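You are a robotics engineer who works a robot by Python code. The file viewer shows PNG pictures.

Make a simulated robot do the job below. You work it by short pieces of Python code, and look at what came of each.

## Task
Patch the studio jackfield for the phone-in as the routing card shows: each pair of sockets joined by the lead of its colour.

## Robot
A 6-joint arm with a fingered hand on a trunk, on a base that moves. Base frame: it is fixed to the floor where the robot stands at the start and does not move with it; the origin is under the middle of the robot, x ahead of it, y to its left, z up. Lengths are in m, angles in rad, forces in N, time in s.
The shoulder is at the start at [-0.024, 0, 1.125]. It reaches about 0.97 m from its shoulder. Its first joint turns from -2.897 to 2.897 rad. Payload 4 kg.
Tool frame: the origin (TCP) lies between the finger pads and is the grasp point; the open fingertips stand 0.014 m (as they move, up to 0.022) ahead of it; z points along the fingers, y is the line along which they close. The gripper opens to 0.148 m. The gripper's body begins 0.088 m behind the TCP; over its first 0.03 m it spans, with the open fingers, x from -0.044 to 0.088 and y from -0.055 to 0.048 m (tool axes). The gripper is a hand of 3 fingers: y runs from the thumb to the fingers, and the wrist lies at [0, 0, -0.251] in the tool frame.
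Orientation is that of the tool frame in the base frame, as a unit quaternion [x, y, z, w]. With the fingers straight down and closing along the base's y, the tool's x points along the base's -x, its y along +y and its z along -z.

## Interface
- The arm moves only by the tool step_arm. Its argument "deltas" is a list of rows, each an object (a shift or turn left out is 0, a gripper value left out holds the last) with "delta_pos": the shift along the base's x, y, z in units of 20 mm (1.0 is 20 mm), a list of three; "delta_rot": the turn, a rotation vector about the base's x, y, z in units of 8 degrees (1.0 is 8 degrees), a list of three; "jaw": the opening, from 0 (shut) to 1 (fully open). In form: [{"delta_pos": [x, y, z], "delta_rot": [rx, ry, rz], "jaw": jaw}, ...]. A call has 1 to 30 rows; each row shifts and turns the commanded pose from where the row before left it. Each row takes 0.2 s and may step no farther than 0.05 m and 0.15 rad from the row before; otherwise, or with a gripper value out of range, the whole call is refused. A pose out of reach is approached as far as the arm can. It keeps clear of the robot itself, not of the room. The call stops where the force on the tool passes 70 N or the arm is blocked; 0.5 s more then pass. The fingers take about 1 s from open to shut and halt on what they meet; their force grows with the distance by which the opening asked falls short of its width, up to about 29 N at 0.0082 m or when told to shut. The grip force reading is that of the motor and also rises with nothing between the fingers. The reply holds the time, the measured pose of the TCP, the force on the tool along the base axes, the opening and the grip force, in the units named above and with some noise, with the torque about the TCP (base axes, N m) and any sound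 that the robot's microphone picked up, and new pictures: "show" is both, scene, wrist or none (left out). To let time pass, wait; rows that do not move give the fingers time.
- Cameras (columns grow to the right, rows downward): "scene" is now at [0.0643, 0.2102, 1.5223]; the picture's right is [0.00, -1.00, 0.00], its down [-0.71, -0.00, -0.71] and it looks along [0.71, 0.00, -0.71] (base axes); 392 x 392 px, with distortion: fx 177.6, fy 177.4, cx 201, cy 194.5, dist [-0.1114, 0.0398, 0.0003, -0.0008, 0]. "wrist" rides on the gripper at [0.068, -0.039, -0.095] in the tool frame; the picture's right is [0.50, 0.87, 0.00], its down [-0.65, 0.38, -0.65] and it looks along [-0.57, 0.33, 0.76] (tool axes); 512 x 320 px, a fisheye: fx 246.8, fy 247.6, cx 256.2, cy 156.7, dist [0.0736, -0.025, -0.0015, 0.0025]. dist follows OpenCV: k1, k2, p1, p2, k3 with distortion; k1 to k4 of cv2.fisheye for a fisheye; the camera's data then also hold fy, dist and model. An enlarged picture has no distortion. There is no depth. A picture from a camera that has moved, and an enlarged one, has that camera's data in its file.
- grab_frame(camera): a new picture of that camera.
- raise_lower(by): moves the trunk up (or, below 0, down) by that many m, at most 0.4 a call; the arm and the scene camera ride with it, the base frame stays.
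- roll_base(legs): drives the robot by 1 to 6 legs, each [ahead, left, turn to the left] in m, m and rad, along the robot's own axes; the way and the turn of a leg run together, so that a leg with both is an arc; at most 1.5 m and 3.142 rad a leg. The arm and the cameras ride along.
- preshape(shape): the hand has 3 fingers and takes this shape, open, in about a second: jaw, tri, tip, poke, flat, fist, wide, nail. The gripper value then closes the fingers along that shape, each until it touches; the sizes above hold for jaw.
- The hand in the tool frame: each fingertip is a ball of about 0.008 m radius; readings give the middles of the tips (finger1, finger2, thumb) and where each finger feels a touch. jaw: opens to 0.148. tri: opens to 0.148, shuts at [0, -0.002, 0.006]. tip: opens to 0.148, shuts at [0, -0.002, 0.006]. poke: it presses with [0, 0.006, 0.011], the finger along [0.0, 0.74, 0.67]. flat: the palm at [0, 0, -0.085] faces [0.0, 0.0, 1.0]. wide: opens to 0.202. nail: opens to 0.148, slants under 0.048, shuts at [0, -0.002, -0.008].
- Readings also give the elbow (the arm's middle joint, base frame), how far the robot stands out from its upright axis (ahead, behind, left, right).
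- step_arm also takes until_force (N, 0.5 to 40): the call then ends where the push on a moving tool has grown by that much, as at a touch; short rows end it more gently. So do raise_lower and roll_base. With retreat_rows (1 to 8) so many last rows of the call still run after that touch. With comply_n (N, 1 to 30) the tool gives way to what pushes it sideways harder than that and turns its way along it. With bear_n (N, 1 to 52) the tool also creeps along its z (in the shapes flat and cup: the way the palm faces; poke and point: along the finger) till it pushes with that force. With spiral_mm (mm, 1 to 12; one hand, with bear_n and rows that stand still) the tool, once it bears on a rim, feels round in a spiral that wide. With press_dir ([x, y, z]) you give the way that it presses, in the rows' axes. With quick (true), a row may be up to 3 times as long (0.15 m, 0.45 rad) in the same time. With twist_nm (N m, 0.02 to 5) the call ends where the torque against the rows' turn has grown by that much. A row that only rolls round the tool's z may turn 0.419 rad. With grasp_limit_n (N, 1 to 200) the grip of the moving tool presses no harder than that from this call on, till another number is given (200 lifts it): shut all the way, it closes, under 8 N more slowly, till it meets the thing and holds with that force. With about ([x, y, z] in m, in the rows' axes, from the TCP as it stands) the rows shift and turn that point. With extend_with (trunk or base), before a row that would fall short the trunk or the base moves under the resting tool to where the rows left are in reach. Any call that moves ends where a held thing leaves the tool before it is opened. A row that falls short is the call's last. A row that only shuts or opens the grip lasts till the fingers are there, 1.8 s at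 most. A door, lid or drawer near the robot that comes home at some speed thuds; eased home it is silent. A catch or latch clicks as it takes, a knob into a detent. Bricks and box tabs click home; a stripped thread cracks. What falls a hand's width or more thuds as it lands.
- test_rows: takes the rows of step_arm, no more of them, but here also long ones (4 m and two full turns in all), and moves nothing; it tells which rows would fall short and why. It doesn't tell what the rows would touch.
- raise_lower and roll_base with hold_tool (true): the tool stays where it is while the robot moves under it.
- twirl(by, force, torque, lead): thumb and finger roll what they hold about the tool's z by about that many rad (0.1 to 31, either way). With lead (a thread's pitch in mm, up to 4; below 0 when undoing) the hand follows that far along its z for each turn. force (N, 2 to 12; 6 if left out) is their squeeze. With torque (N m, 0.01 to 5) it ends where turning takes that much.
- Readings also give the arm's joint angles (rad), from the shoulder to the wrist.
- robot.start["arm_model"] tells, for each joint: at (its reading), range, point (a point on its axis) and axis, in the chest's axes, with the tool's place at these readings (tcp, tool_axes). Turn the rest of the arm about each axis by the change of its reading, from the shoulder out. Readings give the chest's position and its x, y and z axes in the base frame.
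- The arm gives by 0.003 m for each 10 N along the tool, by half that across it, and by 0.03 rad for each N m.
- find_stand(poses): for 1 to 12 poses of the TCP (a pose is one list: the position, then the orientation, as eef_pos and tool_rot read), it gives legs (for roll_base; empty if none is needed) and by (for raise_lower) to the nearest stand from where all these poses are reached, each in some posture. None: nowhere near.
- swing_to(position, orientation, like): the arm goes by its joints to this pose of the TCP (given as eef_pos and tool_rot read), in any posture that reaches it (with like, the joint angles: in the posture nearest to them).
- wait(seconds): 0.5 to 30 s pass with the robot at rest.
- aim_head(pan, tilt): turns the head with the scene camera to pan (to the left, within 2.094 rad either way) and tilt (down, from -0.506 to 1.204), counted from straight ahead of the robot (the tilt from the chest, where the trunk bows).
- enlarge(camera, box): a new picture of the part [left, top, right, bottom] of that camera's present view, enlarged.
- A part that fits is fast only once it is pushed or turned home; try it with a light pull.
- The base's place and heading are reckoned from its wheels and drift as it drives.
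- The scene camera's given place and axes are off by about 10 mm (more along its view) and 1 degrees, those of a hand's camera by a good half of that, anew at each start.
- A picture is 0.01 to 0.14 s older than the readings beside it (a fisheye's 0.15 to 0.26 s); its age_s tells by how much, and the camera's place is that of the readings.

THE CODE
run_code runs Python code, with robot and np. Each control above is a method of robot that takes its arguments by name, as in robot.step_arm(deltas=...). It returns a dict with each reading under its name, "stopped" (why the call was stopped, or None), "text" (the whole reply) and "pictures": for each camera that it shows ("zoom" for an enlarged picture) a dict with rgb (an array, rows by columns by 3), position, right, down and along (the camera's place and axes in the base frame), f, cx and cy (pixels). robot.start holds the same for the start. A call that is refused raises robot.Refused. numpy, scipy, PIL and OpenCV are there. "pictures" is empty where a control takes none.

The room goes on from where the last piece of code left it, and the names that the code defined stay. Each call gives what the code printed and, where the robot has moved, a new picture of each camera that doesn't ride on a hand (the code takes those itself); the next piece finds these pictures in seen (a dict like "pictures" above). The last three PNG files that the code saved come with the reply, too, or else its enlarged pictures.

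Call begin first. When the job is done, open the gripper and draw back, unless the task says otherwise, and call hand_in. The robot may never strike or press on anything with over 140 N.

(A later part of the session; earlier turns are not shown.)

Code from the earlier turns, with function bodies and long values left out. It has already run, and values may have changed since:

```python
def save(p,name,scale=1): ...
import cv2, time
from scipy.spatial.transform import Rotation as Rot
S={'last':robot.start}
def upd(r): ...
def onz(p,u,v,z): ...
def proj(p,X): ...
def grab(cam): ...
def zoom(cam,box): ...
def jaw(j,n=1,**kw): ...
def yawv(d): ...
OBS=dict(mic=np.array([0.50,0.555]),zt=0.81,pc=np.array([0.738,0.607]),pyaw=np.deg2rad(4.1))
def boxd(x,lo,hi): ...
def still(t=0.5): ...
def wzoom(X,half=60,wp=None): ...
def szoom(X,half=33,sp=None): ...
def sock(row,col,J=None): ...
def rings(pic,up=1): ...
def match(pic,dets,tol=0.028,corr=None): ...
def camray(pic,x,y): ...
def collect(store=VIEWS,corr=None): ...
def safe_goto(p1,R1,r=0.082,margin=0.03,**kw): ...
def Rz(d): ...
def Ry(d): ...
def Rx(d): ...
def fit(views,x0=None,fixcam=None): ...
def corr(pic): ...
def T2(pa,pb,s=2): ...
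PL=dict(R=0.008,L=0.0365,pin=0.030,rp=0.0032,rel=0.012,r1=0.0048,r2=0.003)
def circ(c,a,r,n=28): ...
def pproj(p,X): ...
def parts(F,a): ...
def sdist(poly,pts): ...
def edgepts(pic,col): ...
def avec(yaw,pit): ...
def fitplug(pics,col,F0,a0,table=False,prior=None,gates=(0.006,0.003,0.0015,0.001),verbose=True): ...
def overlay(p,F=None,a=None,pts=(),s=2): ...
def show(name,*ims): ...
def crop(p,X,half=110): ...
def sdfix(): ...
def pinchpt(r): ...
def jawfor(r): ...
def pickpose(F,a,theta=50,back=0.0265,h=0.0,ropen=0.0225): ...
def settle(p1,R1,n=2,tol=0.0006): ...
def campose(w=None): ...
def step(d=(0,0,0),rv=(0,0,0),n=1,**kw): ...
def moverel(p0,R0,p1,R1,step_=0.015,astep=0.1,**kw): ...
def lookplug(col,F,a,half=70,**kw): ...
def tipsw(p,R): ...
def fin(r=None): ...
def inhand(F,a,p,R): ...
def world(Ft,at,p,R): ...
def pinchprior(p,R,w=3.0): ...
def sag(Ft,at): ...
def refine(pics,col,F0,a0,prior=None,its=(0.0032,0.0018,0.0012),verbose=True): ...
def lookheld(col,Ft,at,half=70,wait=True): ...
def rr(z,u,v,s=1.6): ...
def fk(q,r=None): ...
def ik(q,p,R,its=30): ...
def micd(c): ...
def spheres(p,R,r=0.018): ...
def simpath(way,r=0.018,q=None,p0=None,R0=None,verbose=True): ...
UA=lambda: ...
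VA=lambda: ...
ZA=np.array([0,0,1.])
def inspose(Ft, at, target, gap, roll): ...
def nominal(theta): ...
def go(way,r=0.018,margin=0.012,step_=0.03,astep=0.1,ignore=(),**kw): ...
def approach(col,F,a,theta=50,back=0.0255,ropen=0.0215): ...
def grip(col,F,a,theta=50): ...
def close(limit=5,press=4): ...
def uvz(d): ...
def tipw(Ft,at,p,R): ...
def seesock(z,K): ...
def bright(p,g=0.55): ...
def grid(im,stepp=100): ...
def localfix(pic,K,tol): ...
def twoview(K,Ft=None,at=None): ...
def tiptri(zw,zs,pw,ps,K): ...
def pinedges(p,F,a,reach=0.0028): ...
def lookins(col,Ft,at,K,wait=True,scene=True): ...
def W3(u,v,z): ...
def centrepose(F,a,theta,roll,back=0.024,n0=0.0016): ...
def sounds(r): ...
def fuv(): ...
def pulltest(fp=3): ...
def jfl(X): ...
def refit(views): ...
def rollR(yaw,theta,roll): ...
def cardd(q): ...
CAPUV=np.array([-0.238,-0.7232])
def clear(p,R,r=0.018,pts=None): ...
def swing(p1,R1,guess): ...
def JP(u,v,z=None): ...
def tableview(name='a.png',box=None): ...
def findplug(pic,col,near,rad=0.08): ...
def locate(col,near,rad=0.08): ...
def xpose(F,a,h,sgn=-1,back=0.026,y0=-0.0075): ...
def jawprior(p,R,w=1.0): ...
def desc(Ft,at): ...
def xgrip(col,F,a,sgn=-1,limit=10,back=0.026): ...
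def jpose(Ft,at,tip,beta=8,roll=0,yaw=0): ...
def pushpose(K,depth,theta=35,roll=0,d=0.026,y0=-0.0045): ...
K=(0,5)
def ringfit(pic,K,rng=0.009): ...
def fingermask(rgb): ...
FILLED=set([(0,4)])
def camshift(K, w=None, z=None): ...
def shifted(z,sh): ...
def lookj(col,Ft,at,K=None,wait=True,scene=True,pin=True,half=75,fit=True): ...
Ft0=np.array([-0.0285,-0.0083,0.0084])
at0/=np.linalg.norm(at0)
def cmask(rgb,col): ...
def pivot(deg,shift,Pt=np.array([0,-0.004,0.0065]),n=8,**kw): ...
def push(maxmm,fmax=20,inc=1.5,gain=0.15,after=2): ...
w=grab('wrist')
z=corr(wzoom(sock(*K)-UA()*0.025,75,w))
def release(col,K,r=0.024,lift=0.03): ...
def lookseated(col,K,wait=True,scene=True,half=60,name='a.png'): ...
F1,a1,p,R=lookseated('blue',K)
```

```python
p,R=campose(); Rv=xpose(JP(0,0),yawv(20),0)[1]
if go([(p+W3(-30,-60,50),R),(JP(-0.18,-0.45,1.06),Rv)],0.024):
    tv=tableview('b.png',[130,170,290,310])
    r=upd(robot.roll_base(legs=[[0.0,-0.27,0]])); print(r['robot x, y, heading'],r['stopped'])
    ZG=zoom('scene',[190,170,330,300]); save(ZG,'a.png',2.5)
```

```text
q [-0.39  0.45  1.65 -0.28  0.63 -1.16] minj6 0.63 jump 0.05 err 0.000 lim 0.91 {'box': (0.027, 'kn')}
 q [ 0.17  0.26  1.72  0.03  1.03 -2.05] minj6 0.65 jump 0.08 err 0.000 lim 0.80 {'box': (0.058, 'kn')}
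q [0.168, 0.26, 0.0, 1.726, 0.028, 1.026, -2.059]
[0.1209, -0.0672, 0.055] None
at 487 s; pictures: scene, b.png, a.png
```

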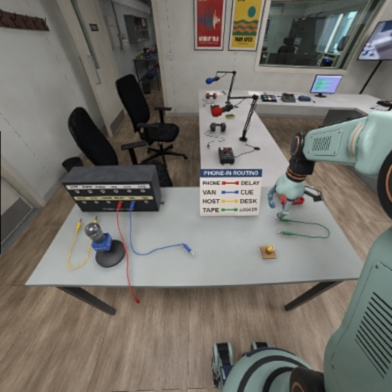

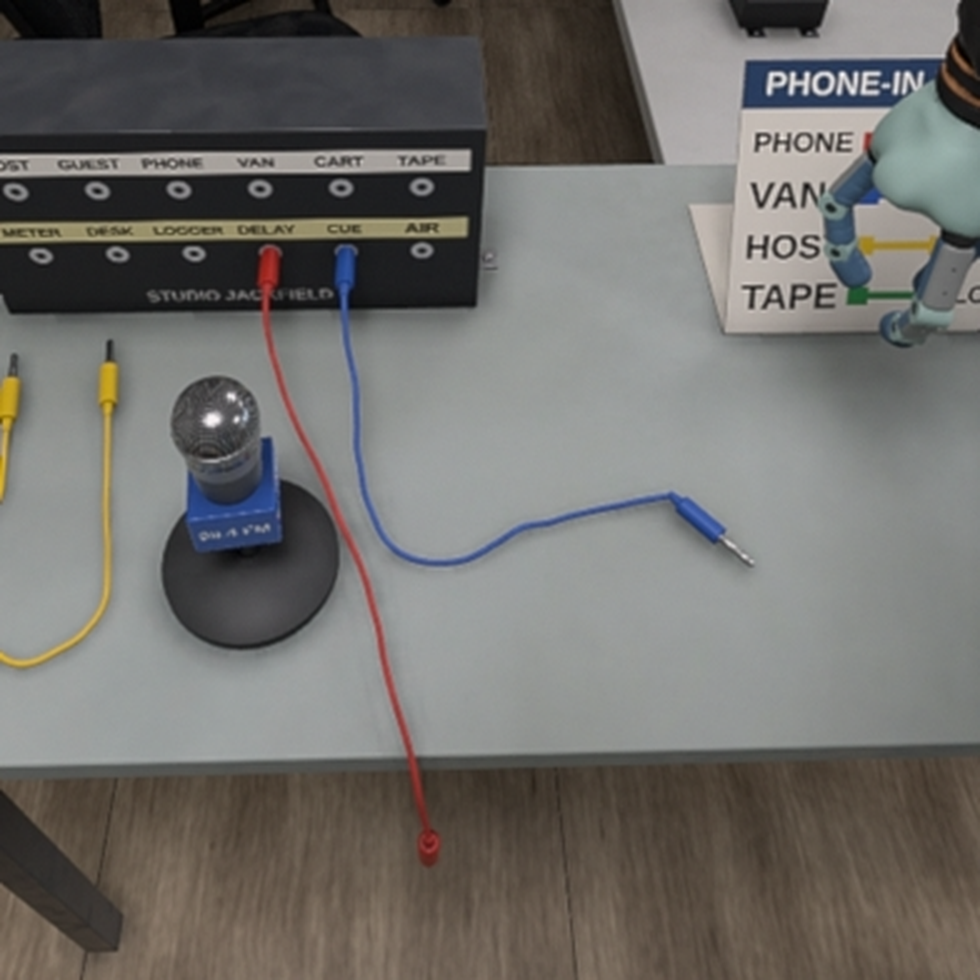

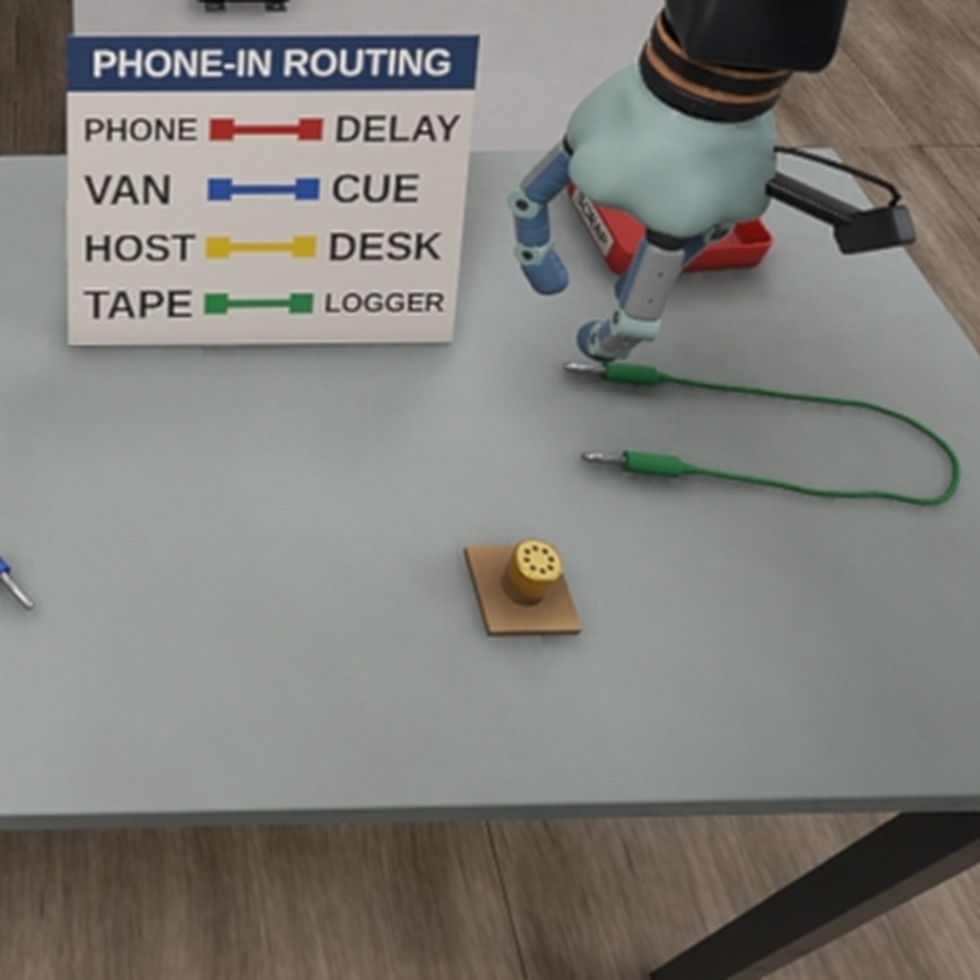

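```python
Fg=np.array([0.636,-0.232,0.8268]); ag=yawv(88)
jaw(jawfor(0.027),2)
p1,R1=xpose(Fg,ag,0.07,+1,0.018); p,R=campose(); Rmid=Rot.from_rotvec((R1*R.inv()).as_rotvec()*0.5)*R
print(np.rad2deg((R1*R.inv()).as_rotvec()))
if go([((p+p1)/2+[-0.02,-0.03,0.04],Rmid),(p1,R1)],0.027):
    Fg,ag=locate('green',Fg-ag*0.018,0.05)
    p1,R1=xpose(Fg,ag,0.03,+1,0.018); go([(p1,R1)],0.027)
    Ft,at=xgrip('green',Fg,ag,+1,12,0.018)
```

```text
[  -0.0076   -0.2346 -112.5458]
 q [ 0.35  0.37  1.67  0.05  0.97 -1.27] minj6 0.97 jump 0.05 err 0.000 lim 0.84 {}
 q [ 0.37  0.67  1.52  0.07  0.82 -0.33] minj6 0.82 jump 0.06 err 0.000 lim 0.90 {'table': (0.069, 'tip')}
q [0.374, 0.67, 0.0, 1.525, 0.066, 0.827, -0.326]
[(array([ 0.6335, -0.2306,  0.8268]), np.float64(84.9))]
fit F [ 0.6337 -0.2294  0.8268] yaw 84.4 pitch 0.0 n [256] rms 0.20 mm
 q [ 0.37  0.73  1.55  0.07  0.74 -0.27] minj6 0.74 jump 0.05 err 0.000 lim 1.02 {'table': (0.029, 'tip')}
q [0.368, 0.726, 0.0, 1.539, 0.065, 0.75, -0.264]
fit F [ 0.6344 -0.2302  0.8268] yaw 84.3 pitch 0.0 n [372] rms 0.21 mm
move [ -0.7   1.4 -11.8]
fit F [ 0.6347 -0.2307  0.8268] yaw 84.5 pitch 0.0 n [206] rms 0.13 mm
move [  0.4  -1.6 -16.2]
w 0.0377 gf 0.0 F [0.4, 0.5, 0.9] radii [26.9863 26.7226 26.8002] touch [None, None, [0.0015, -0.0291, 0.0152]] stop stopped in row 6: the force on the tool changed by as much as was asked; the commanded pose now lies on the row's line, as far along as the tool got
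tip height 0.00018586998119130005
w 0.018 gf 4.9 F [-0.07, 0.08, 0.98] radii [16.225  14.5    17.4003] touch [[0.0126, 0.003, 0.0059], [-0.0119, 0.0029, 0.0062], [-0.0005, -0.0119, 0.0092]] stop None
w 0.0174 gf 12.4 F [-0.02, -0.21, 0.44] radii [11.1723  9.6047 15.5158] touch [[0.0068, 0.0037, 0.0038], [-0.0046, 0.0029, 0.0043], [-0.0001, -0.0116, 0.0073]] stop None
w 0.0173 gf 11.7 F [0.5, 1.0, -1.1] radii [11.1723  9.6047 15.5158] touch [[0.0056, 0.0034, 0.0039], [-0.0052, 0.0025, 0.0051], [-0.0002, -0.0107, 0.0073]] stop None
refined F [ 0.6389 -0.2305  0.8553] yaw 84.5 pitch 0.0 [(152, 0.08), (154, 0.27)]
in hand F [17.9 -4.2  7.5] theta -179.8 yawdev -0.0 d 17.9
w 0.0173 gf 11.9 F [-0.23, -0.01, -0.47] radii [11.1723  9.6047 15.5158] touch [[0.0055, 0.0043, 0.0043], [-0.0049, 0.0029, 0.0053], [0.0, -0.0112, 0.0066]] stop None
at 504 s; pictures: scene, a.png
```

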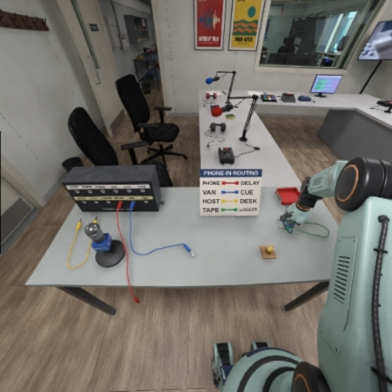

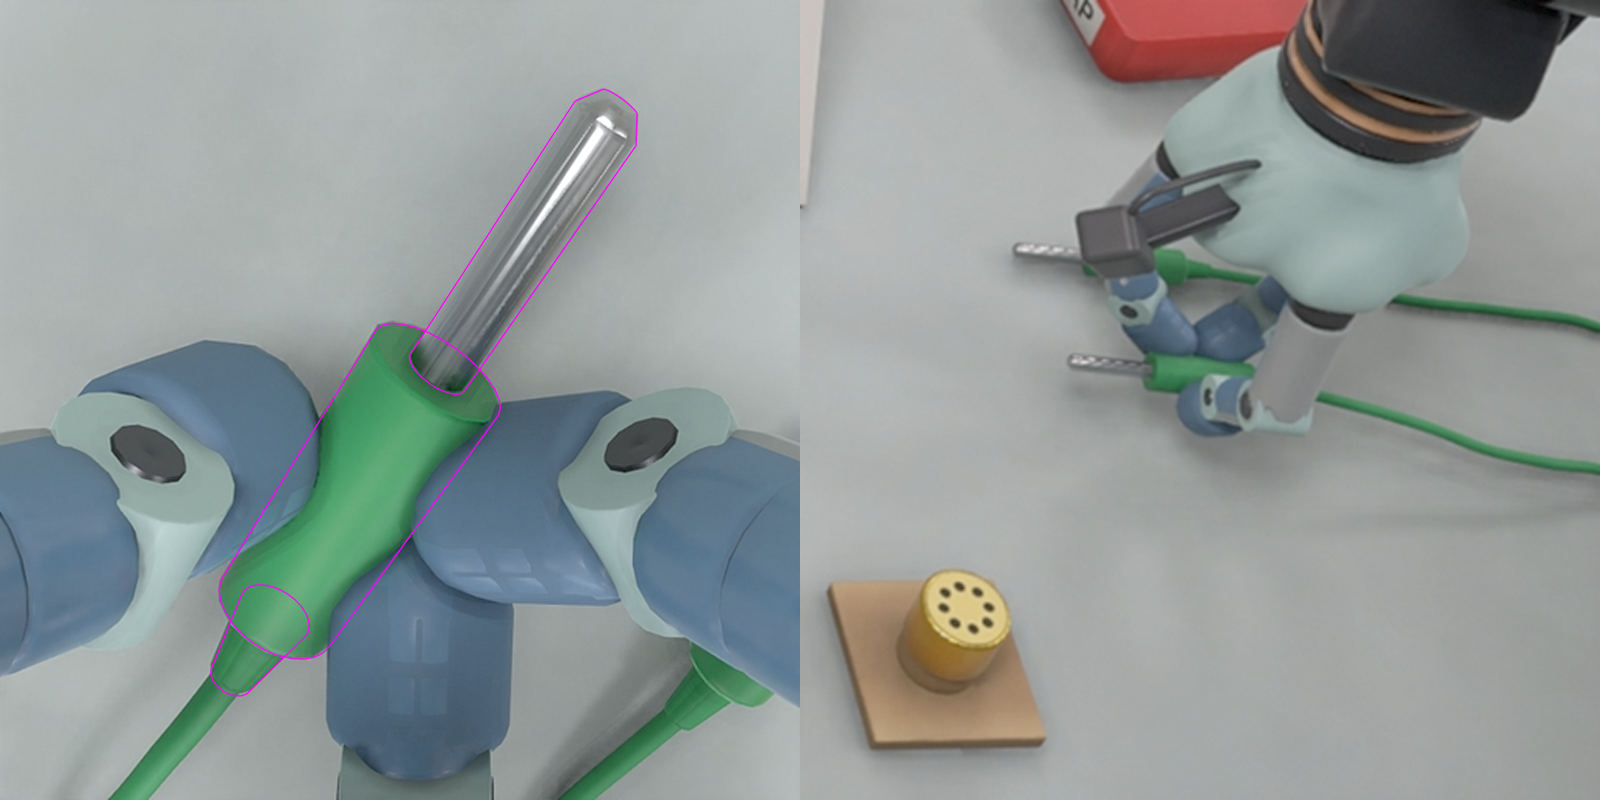

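```python
ims=[]
for (u,v,yw) in [(-0.13,-0.68,88),(-0.13,-0.52,90),(-0.13,-0.38,85)]:
    p1,R1=xpose(JP(u,v),yawv(yw),0.035,+1,0,-0.004)
    if not go([(p1,R1)],0.018,step_=0.015,astep=0.06): break
    fin(); ims.append(cv2.resize(zoom('scene',[170,160,340,300])['rgb'],None,fx=1.35,fy=1.35))
show('a.png',*ims)
```

```text
q [ 0.08  0.67  1.64  0.02  0.7  -0.01] minj6 0.70 jump 0.04 err 0.000 lim 0.92 {'table': (0.029, 'tip'), 'card': (0.074, 'kn'), 'cap': (0.033, 'kn')}
q [0.084, 0.658, 0.0, 1.653, 0.024, 0.698, -0.009]
w 0.0173 gf 11.9 F [0.2, 0.1, -0.4] radii [11.1723  9.6047 15.5158] touch [[0.0056, 0.0044, 0.0043], [-0.0048, 0.0039, 0.0046], [-0.0004, -0.0106, 0.0067]] stop None
 q [-0.21  0.69  1.61 -0.04  0.72  0.29] minj6 0.69 jump 0.04 err 0.000 lim 0.91 {'table': (0.034, 'tip'), 'card': (0.076, 'kn'), 'cap': (0.06, 'kn')}
q [-0.213, 0.686, 0.0, 1.606, -0.047, 0.719, 0.298]
w 0.0173 gf 12.4 F [0.2, 0.4, -0.3] radii [11.1723  9.6047 15.5158] touch [[0.0057, 0.0038, 0.0043], [-0.005, 0.0032, 0.0051], [0.001, -0.0112, 0.007]] stop None
 q [-0.44  0.79  1.41 -0.08  0.83  0.63] minj6 0.73 jump 0.06 err 0.000 lim 0.98 {'table': (0.033, 'tip'), 'card': (0.074, 'kn')}
q [-0.447, 0.787, 0.0, 1.4, -0.084, 0.841, 0.634]
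w 0.0173 gf 11.4 F [0.2, -0.2, -0.6] radii [11.1723  9.6047 15.5158] touch [[0.0063, 0.0038, 0.0039], [-0.0052, 0.0043, 0.005], [-0.0003, -0.0108, 0.0074]] stop None
at 512 s; pictures: scene, a.png
```

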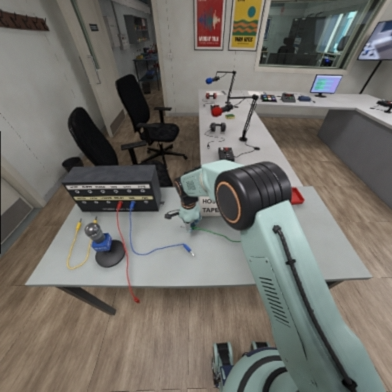

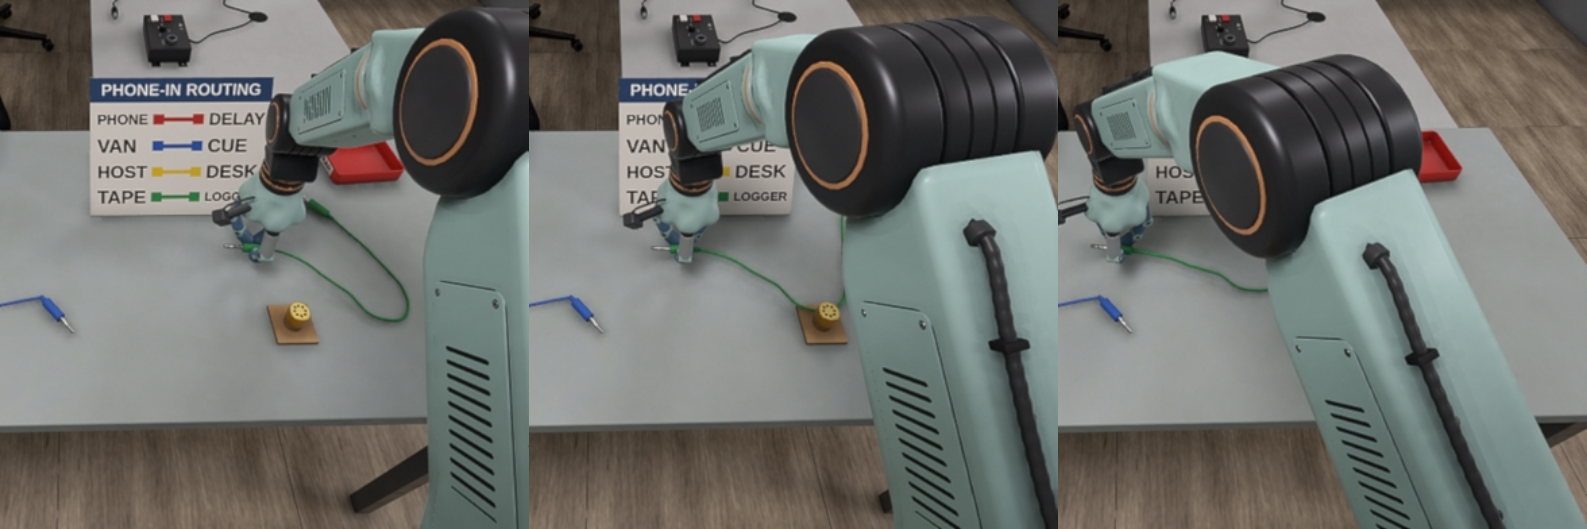

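```python
still(); w=grab('wrist'); save(w,'a.png',2); print(proj(corr(w),np.array([JP(*CAPUV),JP(-0.05,-0.85)]))*2)
z=wzoom(JP(-0.16,-0.75),70,w); save(z,'b.png',1.6)
```

```text
[[230.4042 523.3035]
 [417.776  608.0678]]
at 512 s; pictures: scene, a.png, b.png
```

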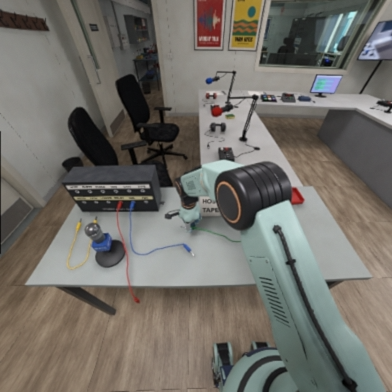

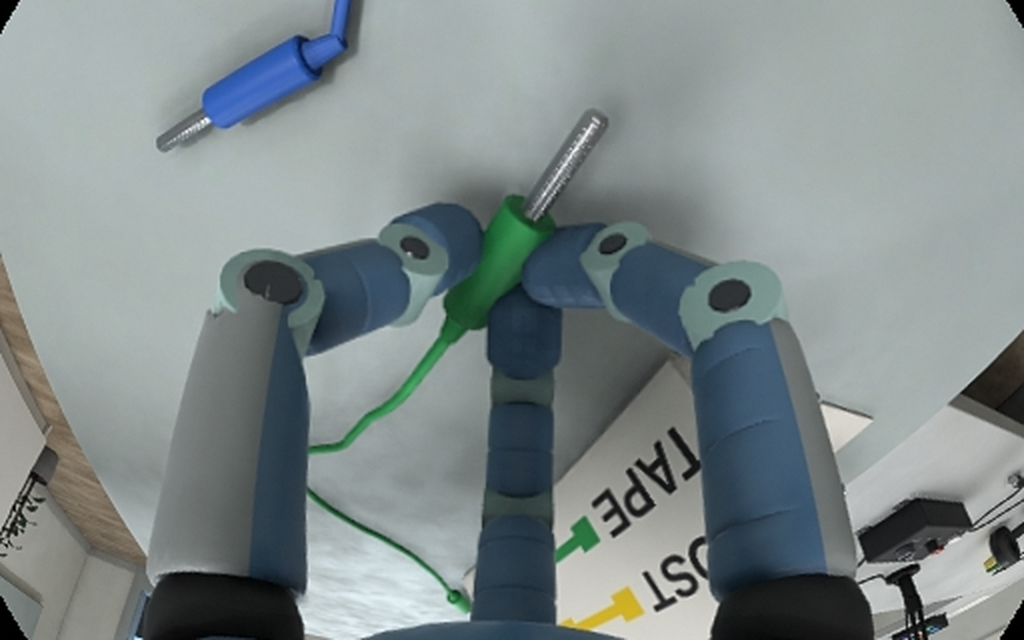

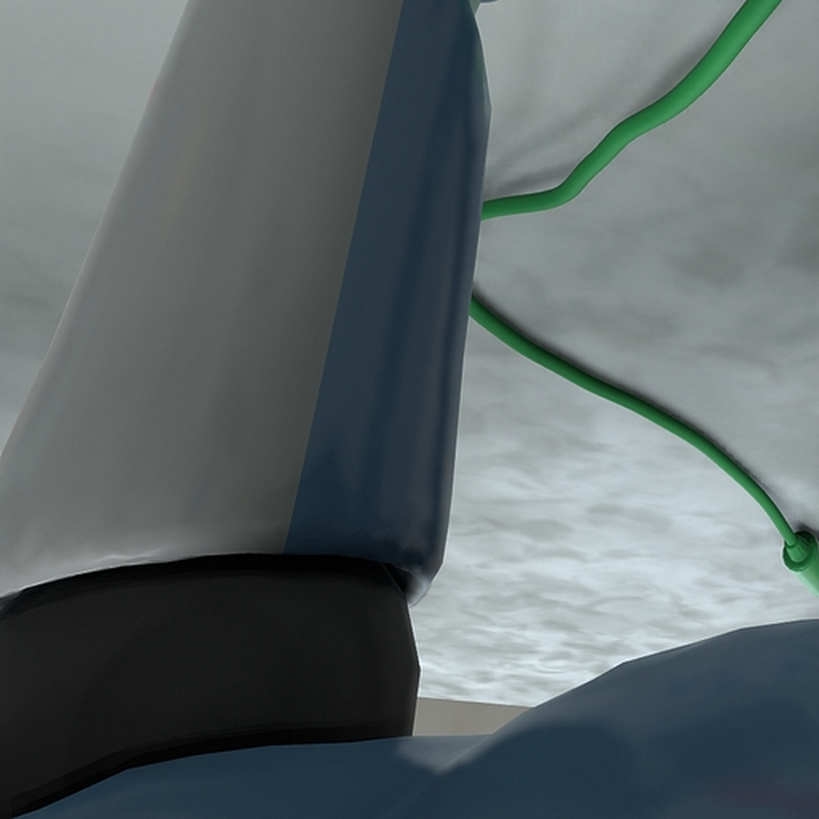

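```python
def laydown(ropen=0.027):
    p,R=campose(); h=p[2]-0.014-OBS['zt']
    if h>0.008: step((0,0,-(h-0.007)),n=max(2,int(h/0.01)))
    step((0,0,-0.012),n=8,until_force=2); fin()
    jaw(jawfor(ropen),3,grasp_limit_n=5); step((0,0,0.05),n=4)
p1,R1=xpose(JP(-0.12,-0.37),yawv(65),0.03,+1,0,-0.004); go([(p1,R1)],0.018,astep=0.06)
laydown()
p,R=campose()
go([(p+[0,0,0.08],R),(np.array([0.50,-0.20,1.10]),xpose(JP(0,0),yawv(-40),0)[1])],0.027); still()
ZG2=zoom('scene',[190,170,330,300]); save(ZG2,'a.png',2.5); save(grab('wrist'),'b.png',2)
```

```text
q [-0.45  0.83  1.35 -0.08  0.85  0.98] minj6 0.84 jump 0.07 err 0.000 lim 1.16 {'table': (0.029, 'tip'), 'card': (0.078, 'kn')}
q [-0.452, 0.822, 0.0, 1.349, -0.077, 0.85, 0.988]
w 0.0173 gf 11.8 F [0.6, -0.5, 0.3] radii [11.1723  9.6047 15.5158] touch [[0.0061, 0.0039, 0.0052], [-0.0037, 0.0041, 0.0051], [0.0003, -0.0107, 0.0066]] stop stopped in row 7: the force on the tool changed by as much as was asked; the commanded pose now lies on the row's line, as far along as the tool got
 q [-0.46  0.67  1.33 -0.07  1.02  0.98] minj6 0.92 jump 0.05 err 0.000 lim 0.98 {'table': (0.076, 'tip')}
 q [ 0.39  0.05  1.91  0.06  1.06 -1.24] minj6 0.93 jump 0.11 err 0.000 lim 0.63 {}
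q [0.386, 0.058, 0.0, 1.899, 0.056, 1.059, -1.225]
at 524 s; pictures: scene, a.png, b.png
```

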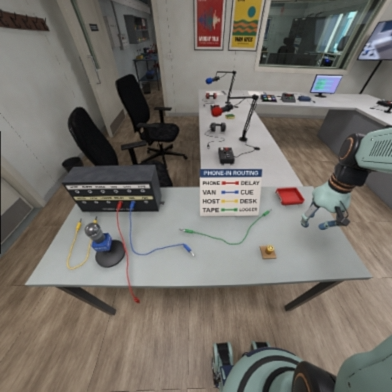

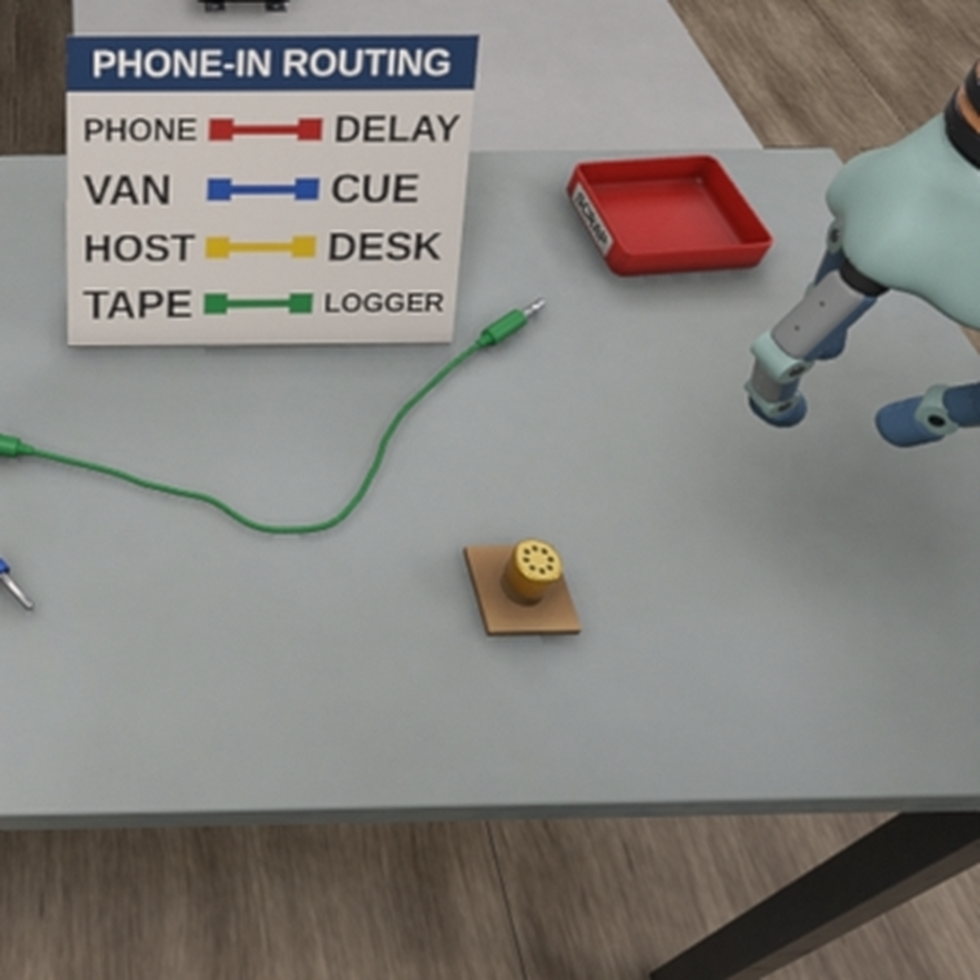

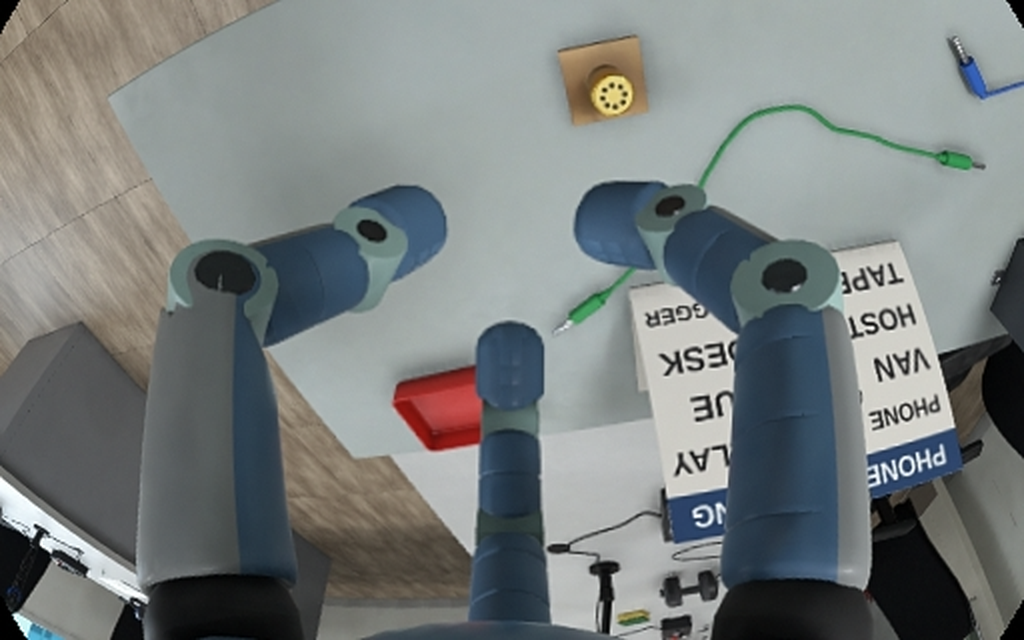

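```python
W=corr(grab('wrist')); Fg=onz(W,968/2,164/2,0.8268); Bg=onz(W,943/2,158/2,0.8268); print(Fg,Bg,np.rad2deg(np.arctan2(*(Fg-Bg)[[1,0]])))
go([(np.array([0.54,-0.06,1.10]),xpose(JP(0,0),yawv(20),0)[1])],0.027)
r=upd(robot.roll_base(legs=[[0.03,0.29,0]])); print(r['robot x, y, heading'],r['stopped'])
V2=[]
if go([(JP(-0.13,-0.25,1.08),xpose(JP(0,0),yawv(25),0)[1]*Rot.identity())],0.027):
    jaw(1.0,2); collect(V2,corr)
    R_=Rot.from_rotvec(-VA()*0.25)*xpose(JP(0,0),yawv(-10),0)[1]
    if go([(JP(-0.11,-0.13,1.09),R_)],0.082): collect(V2,corr)
    refit(V2)
K=(0,3)
for pz in (jpose(Ft0,at0,sock(*K)+W3(-13,0,0),8,0),jpose(Ft0,at0,sock(*K)+W3(10,0,0),8,0),pushpose(K,0.012,36,0,0.028),pushpose(K,0.03,36,0,0.028),pushpose(K,0.012,36,-10,0.028)):
    q,e,pts=ik([-0.5,0.7,0,1.4,-0.3,0.7,-1],*pz,80); print(q.round(2),round(e,4),clear(*pz,0.013,pts))
```

```text
[0.6316 0.2361 0.8268] [0.6238 0.1967 0.8268] 78.82727465343766
 q [ 0.03  0.09  1.85  0.    1.07 -1.9 ] minj6 1.05 jump 0.04 err 0.000 lim 0.66 {}
q [0.023, 0.087, 0.0, 1.841, 0.007, 1.084, -1.901]
[0.1438, 0.2182, 0.047] None
 q [-0.21  0.29  1.62 -0.03  1.1  -1.74] minj6 1.08 jump 0.05 err 0.000 lim 0.75 {}
q [-0.209, 0.286, 0.0, 1.62, -0.031, 1.103, -1.74]
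view 1 rings [(0, 2), (0, 3), (0, 6), (1, 2), (1, 3), (1, 4), (1, 6)]
 q [-0.47  0.28  1.64 -0.22  0.89 -0.77] minj6 0.89 jump 0.11 err 0.000 lim 0.91 {'box': (0.067, 'tip'), 'mic': (0.07, 'tip')}
q [-0.473, 0.279, 0.0, 1.639, -0.213, 0.888, -0.771]
view 2 rings [(0, 2), (0, 3), (0, 6), (1, 2), (1, 3), (1, 4), (1, 5), (1, 6)]
shift [ 2.5236 -3.1584  0.1027] yaw 3.487681956133839 rms 0.14775331270763872
[-0.64  0.88  0.    1.16 -0.21  0.89 -0.99] 0.0 {'table': (0.062, 'tip'), 'box': (0.027, 'kn'), 'mic': (0.035, 'cam'), 'card': (0.392, 'kn'), 'cap': (0.667, 'fore')}
[-0.62  0.94  0.    1.03 -0.2   0.95 -1.03] 0.0 {'table': (0.062, 'tip'), 'box': (0.004, 'kn'), 'mic': (0.058, 'cam'), 'card': (0.389, 'kn'), 'cap': (0.659, 'fore')}
[-0.72  0.79  0.    1.51 -1.16  0.51  0.09] 0.0001 {'table': (0.063, 'tip'), 'box': (0.021, 'kn'), 'mic': (0.009, 'cam'), 'card': (0.392, 'kn'), 'cap': (0.675, 'cam')}
[-0.7   0.81  0.    1.44 -1.1   0.52  0.01] 0.0 {'table': (0.063, 'tip'), 'box': (0.003, 'kn'), 'mic': (0.026, 'cam'), 'card': (0.39, 'kn'), 'cap': (0.675, 'fore')}
[-0.77  0.85  0.    1.39 -1.08  0.71 -0.07] 0.0 {'table': (0.061, 'tip'), 'box': (0.021, 'kn'), 'mic': (0.013, 'cam'), 'card': (0.399, 'kn'), 'cap': (0.684, 'cam')}
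at 536 s; pictures: scene, 948_zoom.png, 949_zoom.png, 950_zoom.png
```

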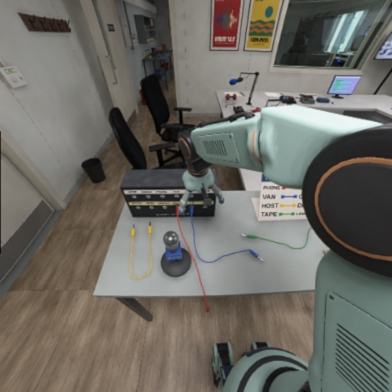

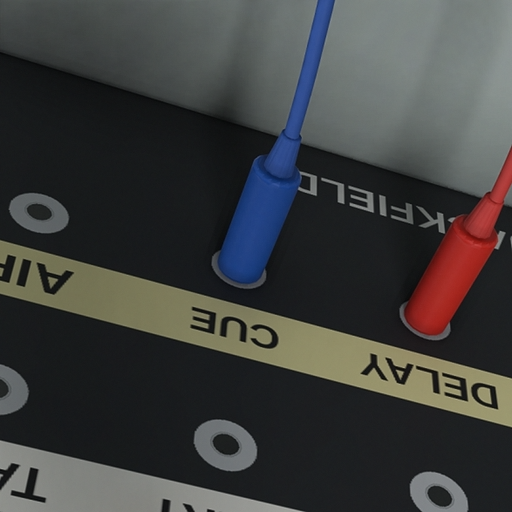

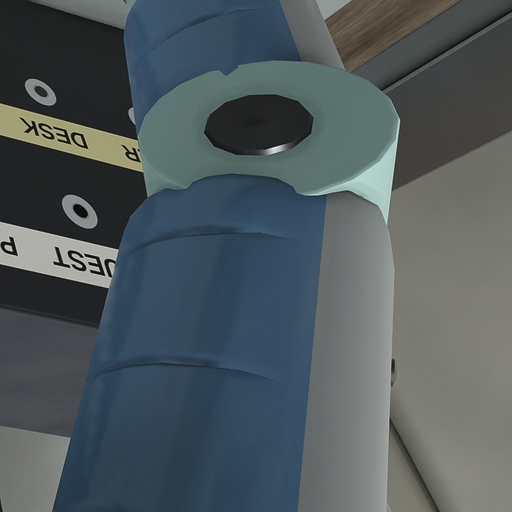

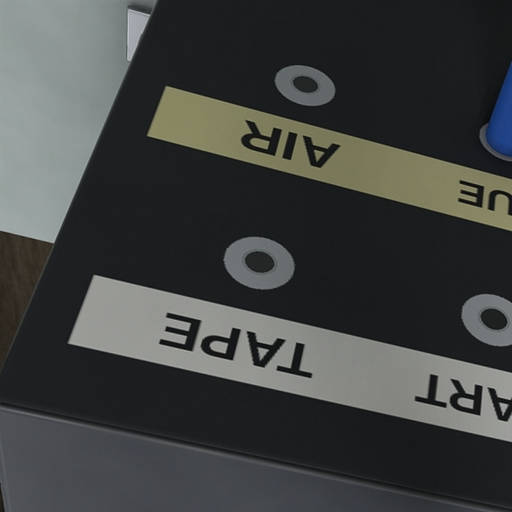

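```python
jaw(jawfor(0.028),2)
Fg=np.array([0.634,0.233,0.8268]); ag=yawv(79)
p1,R1=xpose(Fg,ag,0.07)
if go([(JP(-0.15,-0.33,1.04),xpose(JP(0,0),yawv(40),0)[1]),(p1,R1)],0.028):
    Fg,ag=locate('green',Fg-ag*0.018,0.05)
    p1,R1=xpose(Fg,ag,0.03)
    if go([(p1,R1)],0.028): Ft,at=xgrip('green',Fg,ag)
```

```text
q [-0.03  0.26  1.78 -0.01  0.96 -2.19] minj6 0.87 jump 0.10 err 0.000 lim 0.78 {}
 q [ 0.07  0.52  1.81  0.01  0.68 -2.98] minj6 0.68 jump 0.07 err 0.000 lim 0.02 {'table': (0.069, 'tip'), 'card': (0.069, 'kn')}
q [0.072, 0.522, 0.0, 1.789, 0.019, 0.7, -2.979]
[(array([0.6319, 0.2367, 0.8268]), np.float64(80.2))]
fit F [0.6318 0.2355 0.8268] yaw 79.8 pitch 0.0 n [257] rms 0.16 mm
 q [ 0.06  0.6   1.82  0.01  0.6  -2.99] minj6 0.60 jump 0.06 err 0.000 lim 0.01 {'table': (0.029, 'tip'), 'card': (0.06, 'kn')}
NOT MOVED False {}
at 544 s; pictures: scene, a.png
```

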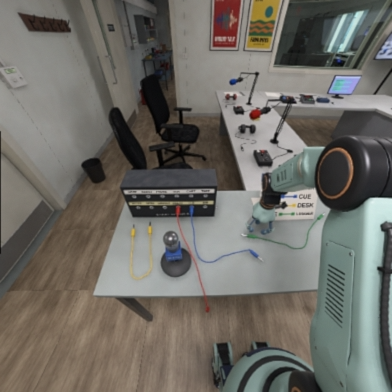

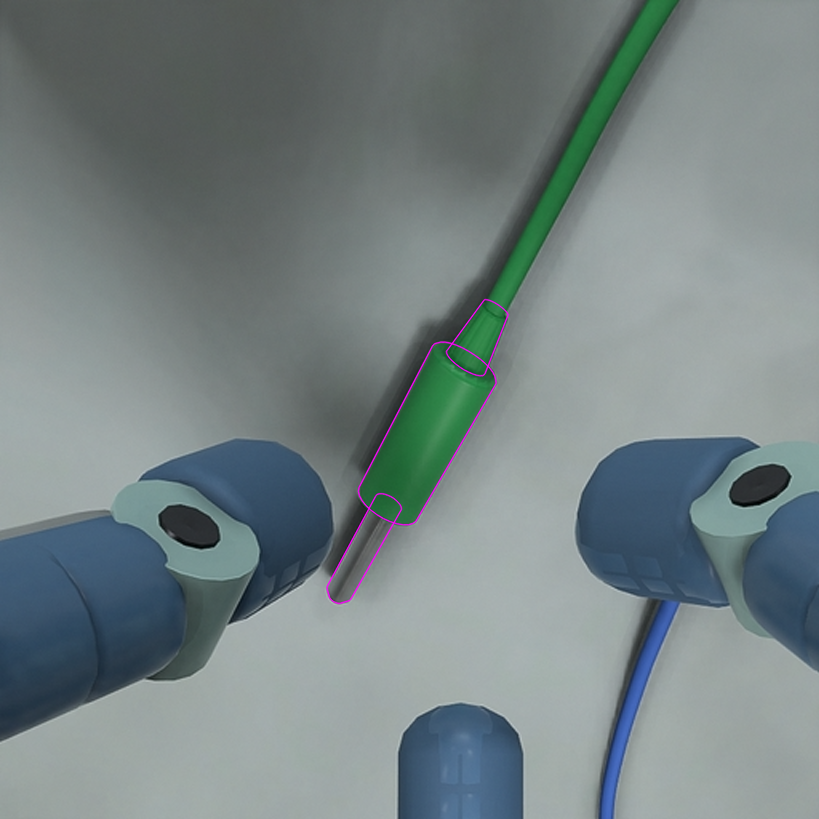

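```python
def xgrip(col,F,a,sgn=-1,limit=10,back=0.026,dyaw=0):
    for h in (0.02,0.006):
        F,a,z,p,R=lookplug(col,F,a,table=True)
        a2=Rz(dyaw).apply(a); p1,R1=xpose(F-a*back+a2*back,a2,h,sgn,back); print('move',((p1-p)*1000).round(1)); assert np.linalg.norm((p1-p)[:2])<0.02
        r=moverel(p,R,p1,R1,0.006,0.05,until_force=3)
        if r['stopped']: print(r['stopped']); return None
    step((0,0,-0.010),n=10,until_force=2.5); fin(); print('tip height',campose()[0][2]-0.014-OBS['zt'])
    jaw(0.0,5,grasp_limit_n=5); fin(); jaw(0.0,3,grasp_limit_n=limit); fin()
    step((0,0,0.008),n=4); step((0,0,0.022),n=3); fin()
    Ft,at=np.array([sgn*back,-0.007,0.0075]),np.array([sgn*0.9976,-0.07 if back>0.022 else 0,0]); at/=np.linalg.norm(at)
    Ft,at,z,p,R=lookj(col,Ft,at,pin=False,scene=False); Ft,at,z,p,R=lookj(col,Ft,at,wait=False); fin()
    return Ft,at
p1,R1=xpose(Fg,Rz(-5).apply(ag),0.03)
if go([(p1,R1)],0.028): Ft,at=xgrip('green',Fg,ag,dyaw=-5)
```

```text
q [ 0.06  0.6   1.82  0.01  0.59 -2.9 ] minj6 0.59 jump 0.06 err 0.000 lim 0.06 {'table': (0.029, 'tip'), 'card': (0.062, 'kn')}
q [0.058, 0.6, 0.0, 1.819, 0.016, 0.592, -2.908]
fit F [0.6319 0.2344 0.8268] yaw 79.8 pitch 0.0 n [217] rms 0.17 mm
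move [ 2.3 -2.9 -6.5]
fit F [0.6328 0.2345 0.8268] yaw 79.8 pitch 0.0 n [236] rms 0.18 mm
move [  0.2   0.7 -15. ]
w 0.0401 gf 0.0 F [0.2, -0.5, 0.3] radii [27.8862 27.9886 28.825 ] touch [[0.0236, 0.0112, 0.0145], None, None] stop stopped in row 9: the force on the tool changed by as much as was asked; the commanded pose now lies on the row's line, as far along as the tool got
tip height -0.00018734090911010082
w 0.0158 gf 4.3 F [-0.06, 0.14, 1.21] radii [11.3811 12.8129 17.9011] touch [[0.0059, 0.0035, 0.0068], [-0.0106, 0.0009, 0.0073], [-0.0001, -0.0141, 0.0093]] stop None
w 0.0146 gf 9.1 F [0.13, -0.12, 1.28] radii [10.7075 10.102  17.9011] touch [[0.0056, 0.0029, 0.0063], [-0.0076, 0.0012, 0.0062], [-0.001, -0.013, 0.0073]] stop None
w 0.0146 gf 9.9 F [0.0, 0.4, 0.1] radii [11.0114  8.4959 17.9011] touch [[0.0028, 0.003, 0.0066], [-0.0053, 0.0006, 0.0051], [-0.0018, -0.0131, 0.0068]] stop None
in hand F [-28.7  -9.6   8.9] theta 6.1 yawdev -7.7 d 28.6
refined F [0.6388 0.2347 0.8553] yaw 61.6 pitch -1.6 [(152, 0.12), (80, 0.17)]
in hand F [-29.8 -12.6   8.8] theta 1.7 yawdev -13.3 d 29.0
w 0.0146 gf 10.1 F [0.17, -0.04, -0.18] radii [11.0114  8.4959 17.9011] touch [[0.0041, 0.0036, 0.006], [-0.0046, 0.0012, 0.0066], [-0.0007, -0.0126, 0.0077]] stop None
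at 555 s; pictures: scene, a.png
```

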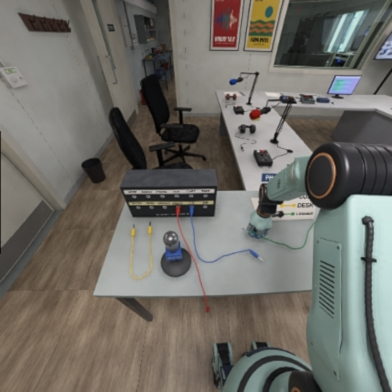

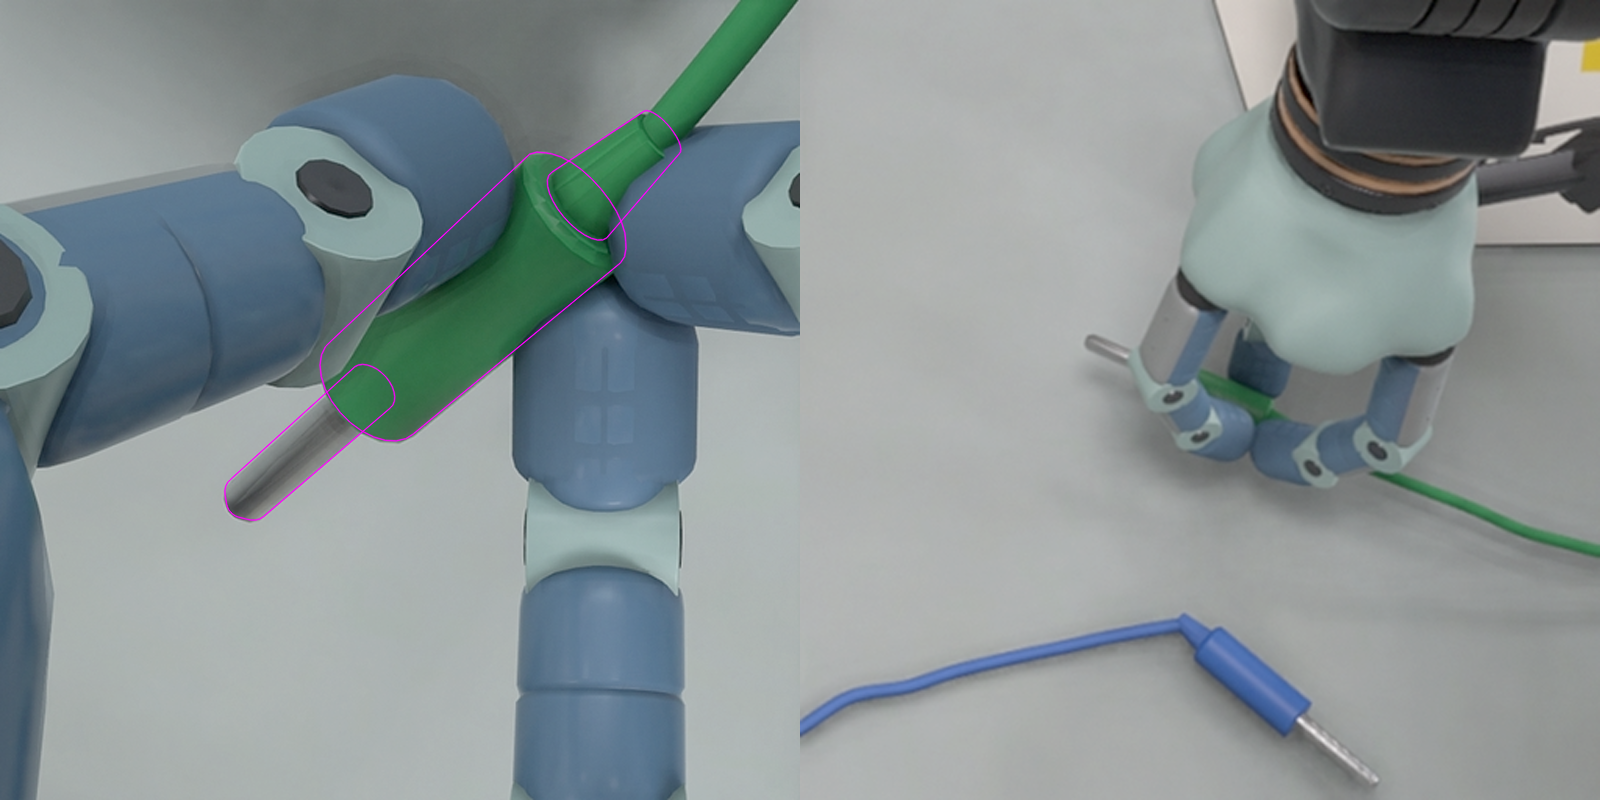

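```python
K=(0,3); p,R=campose()
w1_=[jpose(Ft,at,JP(-0.12,-0.27,0.88),0,0,50),jpose(Ft,at,JP(-0.04,-0.20,0.945),2,0,20)]
w2_=[jpose(Ft,at,JP(-0.012,-0.10,0.945),3,0,5),jpose(Ft,at,JP(-0.012,0.032,0.945),3,0,0),jpose(Ft,at,sock(*K)+W3(-12,0,0),6,0)]
simpath(w1_+w2_,0.013)
go(w1_,0.013,step_=0.012,astep=0.06,until_force=5); fin()
tableview('b.png',[150,170,340,300])
Ft,at,z,p,R=lookj('green',Ft,at)
```

```text
q [-0.06  0.49  1.95  0.03  0.55 -2.65] minj6 0.55 jump 0.09 err 0.000 lim 0.17 {'table': (0.038, 'tip')}
 q [-0.24  0.5   1.68 -0.03  0.77 -1.9 ] minj6 0.58 jump 0.10 err 0.000 lim 0.44 {'table': (0.061, 'tip'), 'box': (0.068, 'kn')}
 q [-0.44  0.64  1.43 -0.11  0.88 -1.41] minj6 0.78 jump 0.10 err 0.000 lim 0.93 {'box': (0.032, 'kn')}
 q [-0.63  0.85  1.04 -0.14  1.08 -1.12] minj6 0.90 jump 0.08 err 0.000 lim 0.93 {'box': (0.028, 'kn'), 'mic': (0.053, 'cam')}
 q [-0.64  0.89  1.14 -0.2   0.91 -1.07] minj6 0.91 jump 0.08 err 0.000 lim 1.01 {'table': (0.063, 'tip'), 'box': (0.029, 'kn'), 'mic': (0.038, 'cam')}
 q [-0.06  0.49  1.95  0.03  0.55 -2.65] minj6 0.55 jump 0.09 err 0.000 lim 0.18 {'table': (0.037, 'tip')}
 q [-0.24  0.5   1.68 -0.03  0.77 -1.9 ] minj6 0.58 jump 0.10 err 0.000 lim 0.44 {'table': (0.061, 'tip'), 'box': (0.068, 'kn')}
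q [-0.243, 0.503, 0.0, 1.67, -0.037, 0.778, -1.901]
w 0.0142 gf 10.3 F [-0.2, -0.3, 0.0] radii [11.0114  8.4959 17.9011] touch [[0.0049, 0.0029, 0.0062], [-0.0048, 0.002, 0.0057], [-0.0008, -0.0126, 0.0067]] stop None
refined F [0.6743 0.3815 0.9425] yaw 23.5 pitch 1.6 [(149, 0.1), (76, 0.17)]
in hand F [-30.1 -12.7   8.9] theta 1.8 yawdev -13.3 d 29.3
at 565 s; pictures: scene, b.png, a.png
```

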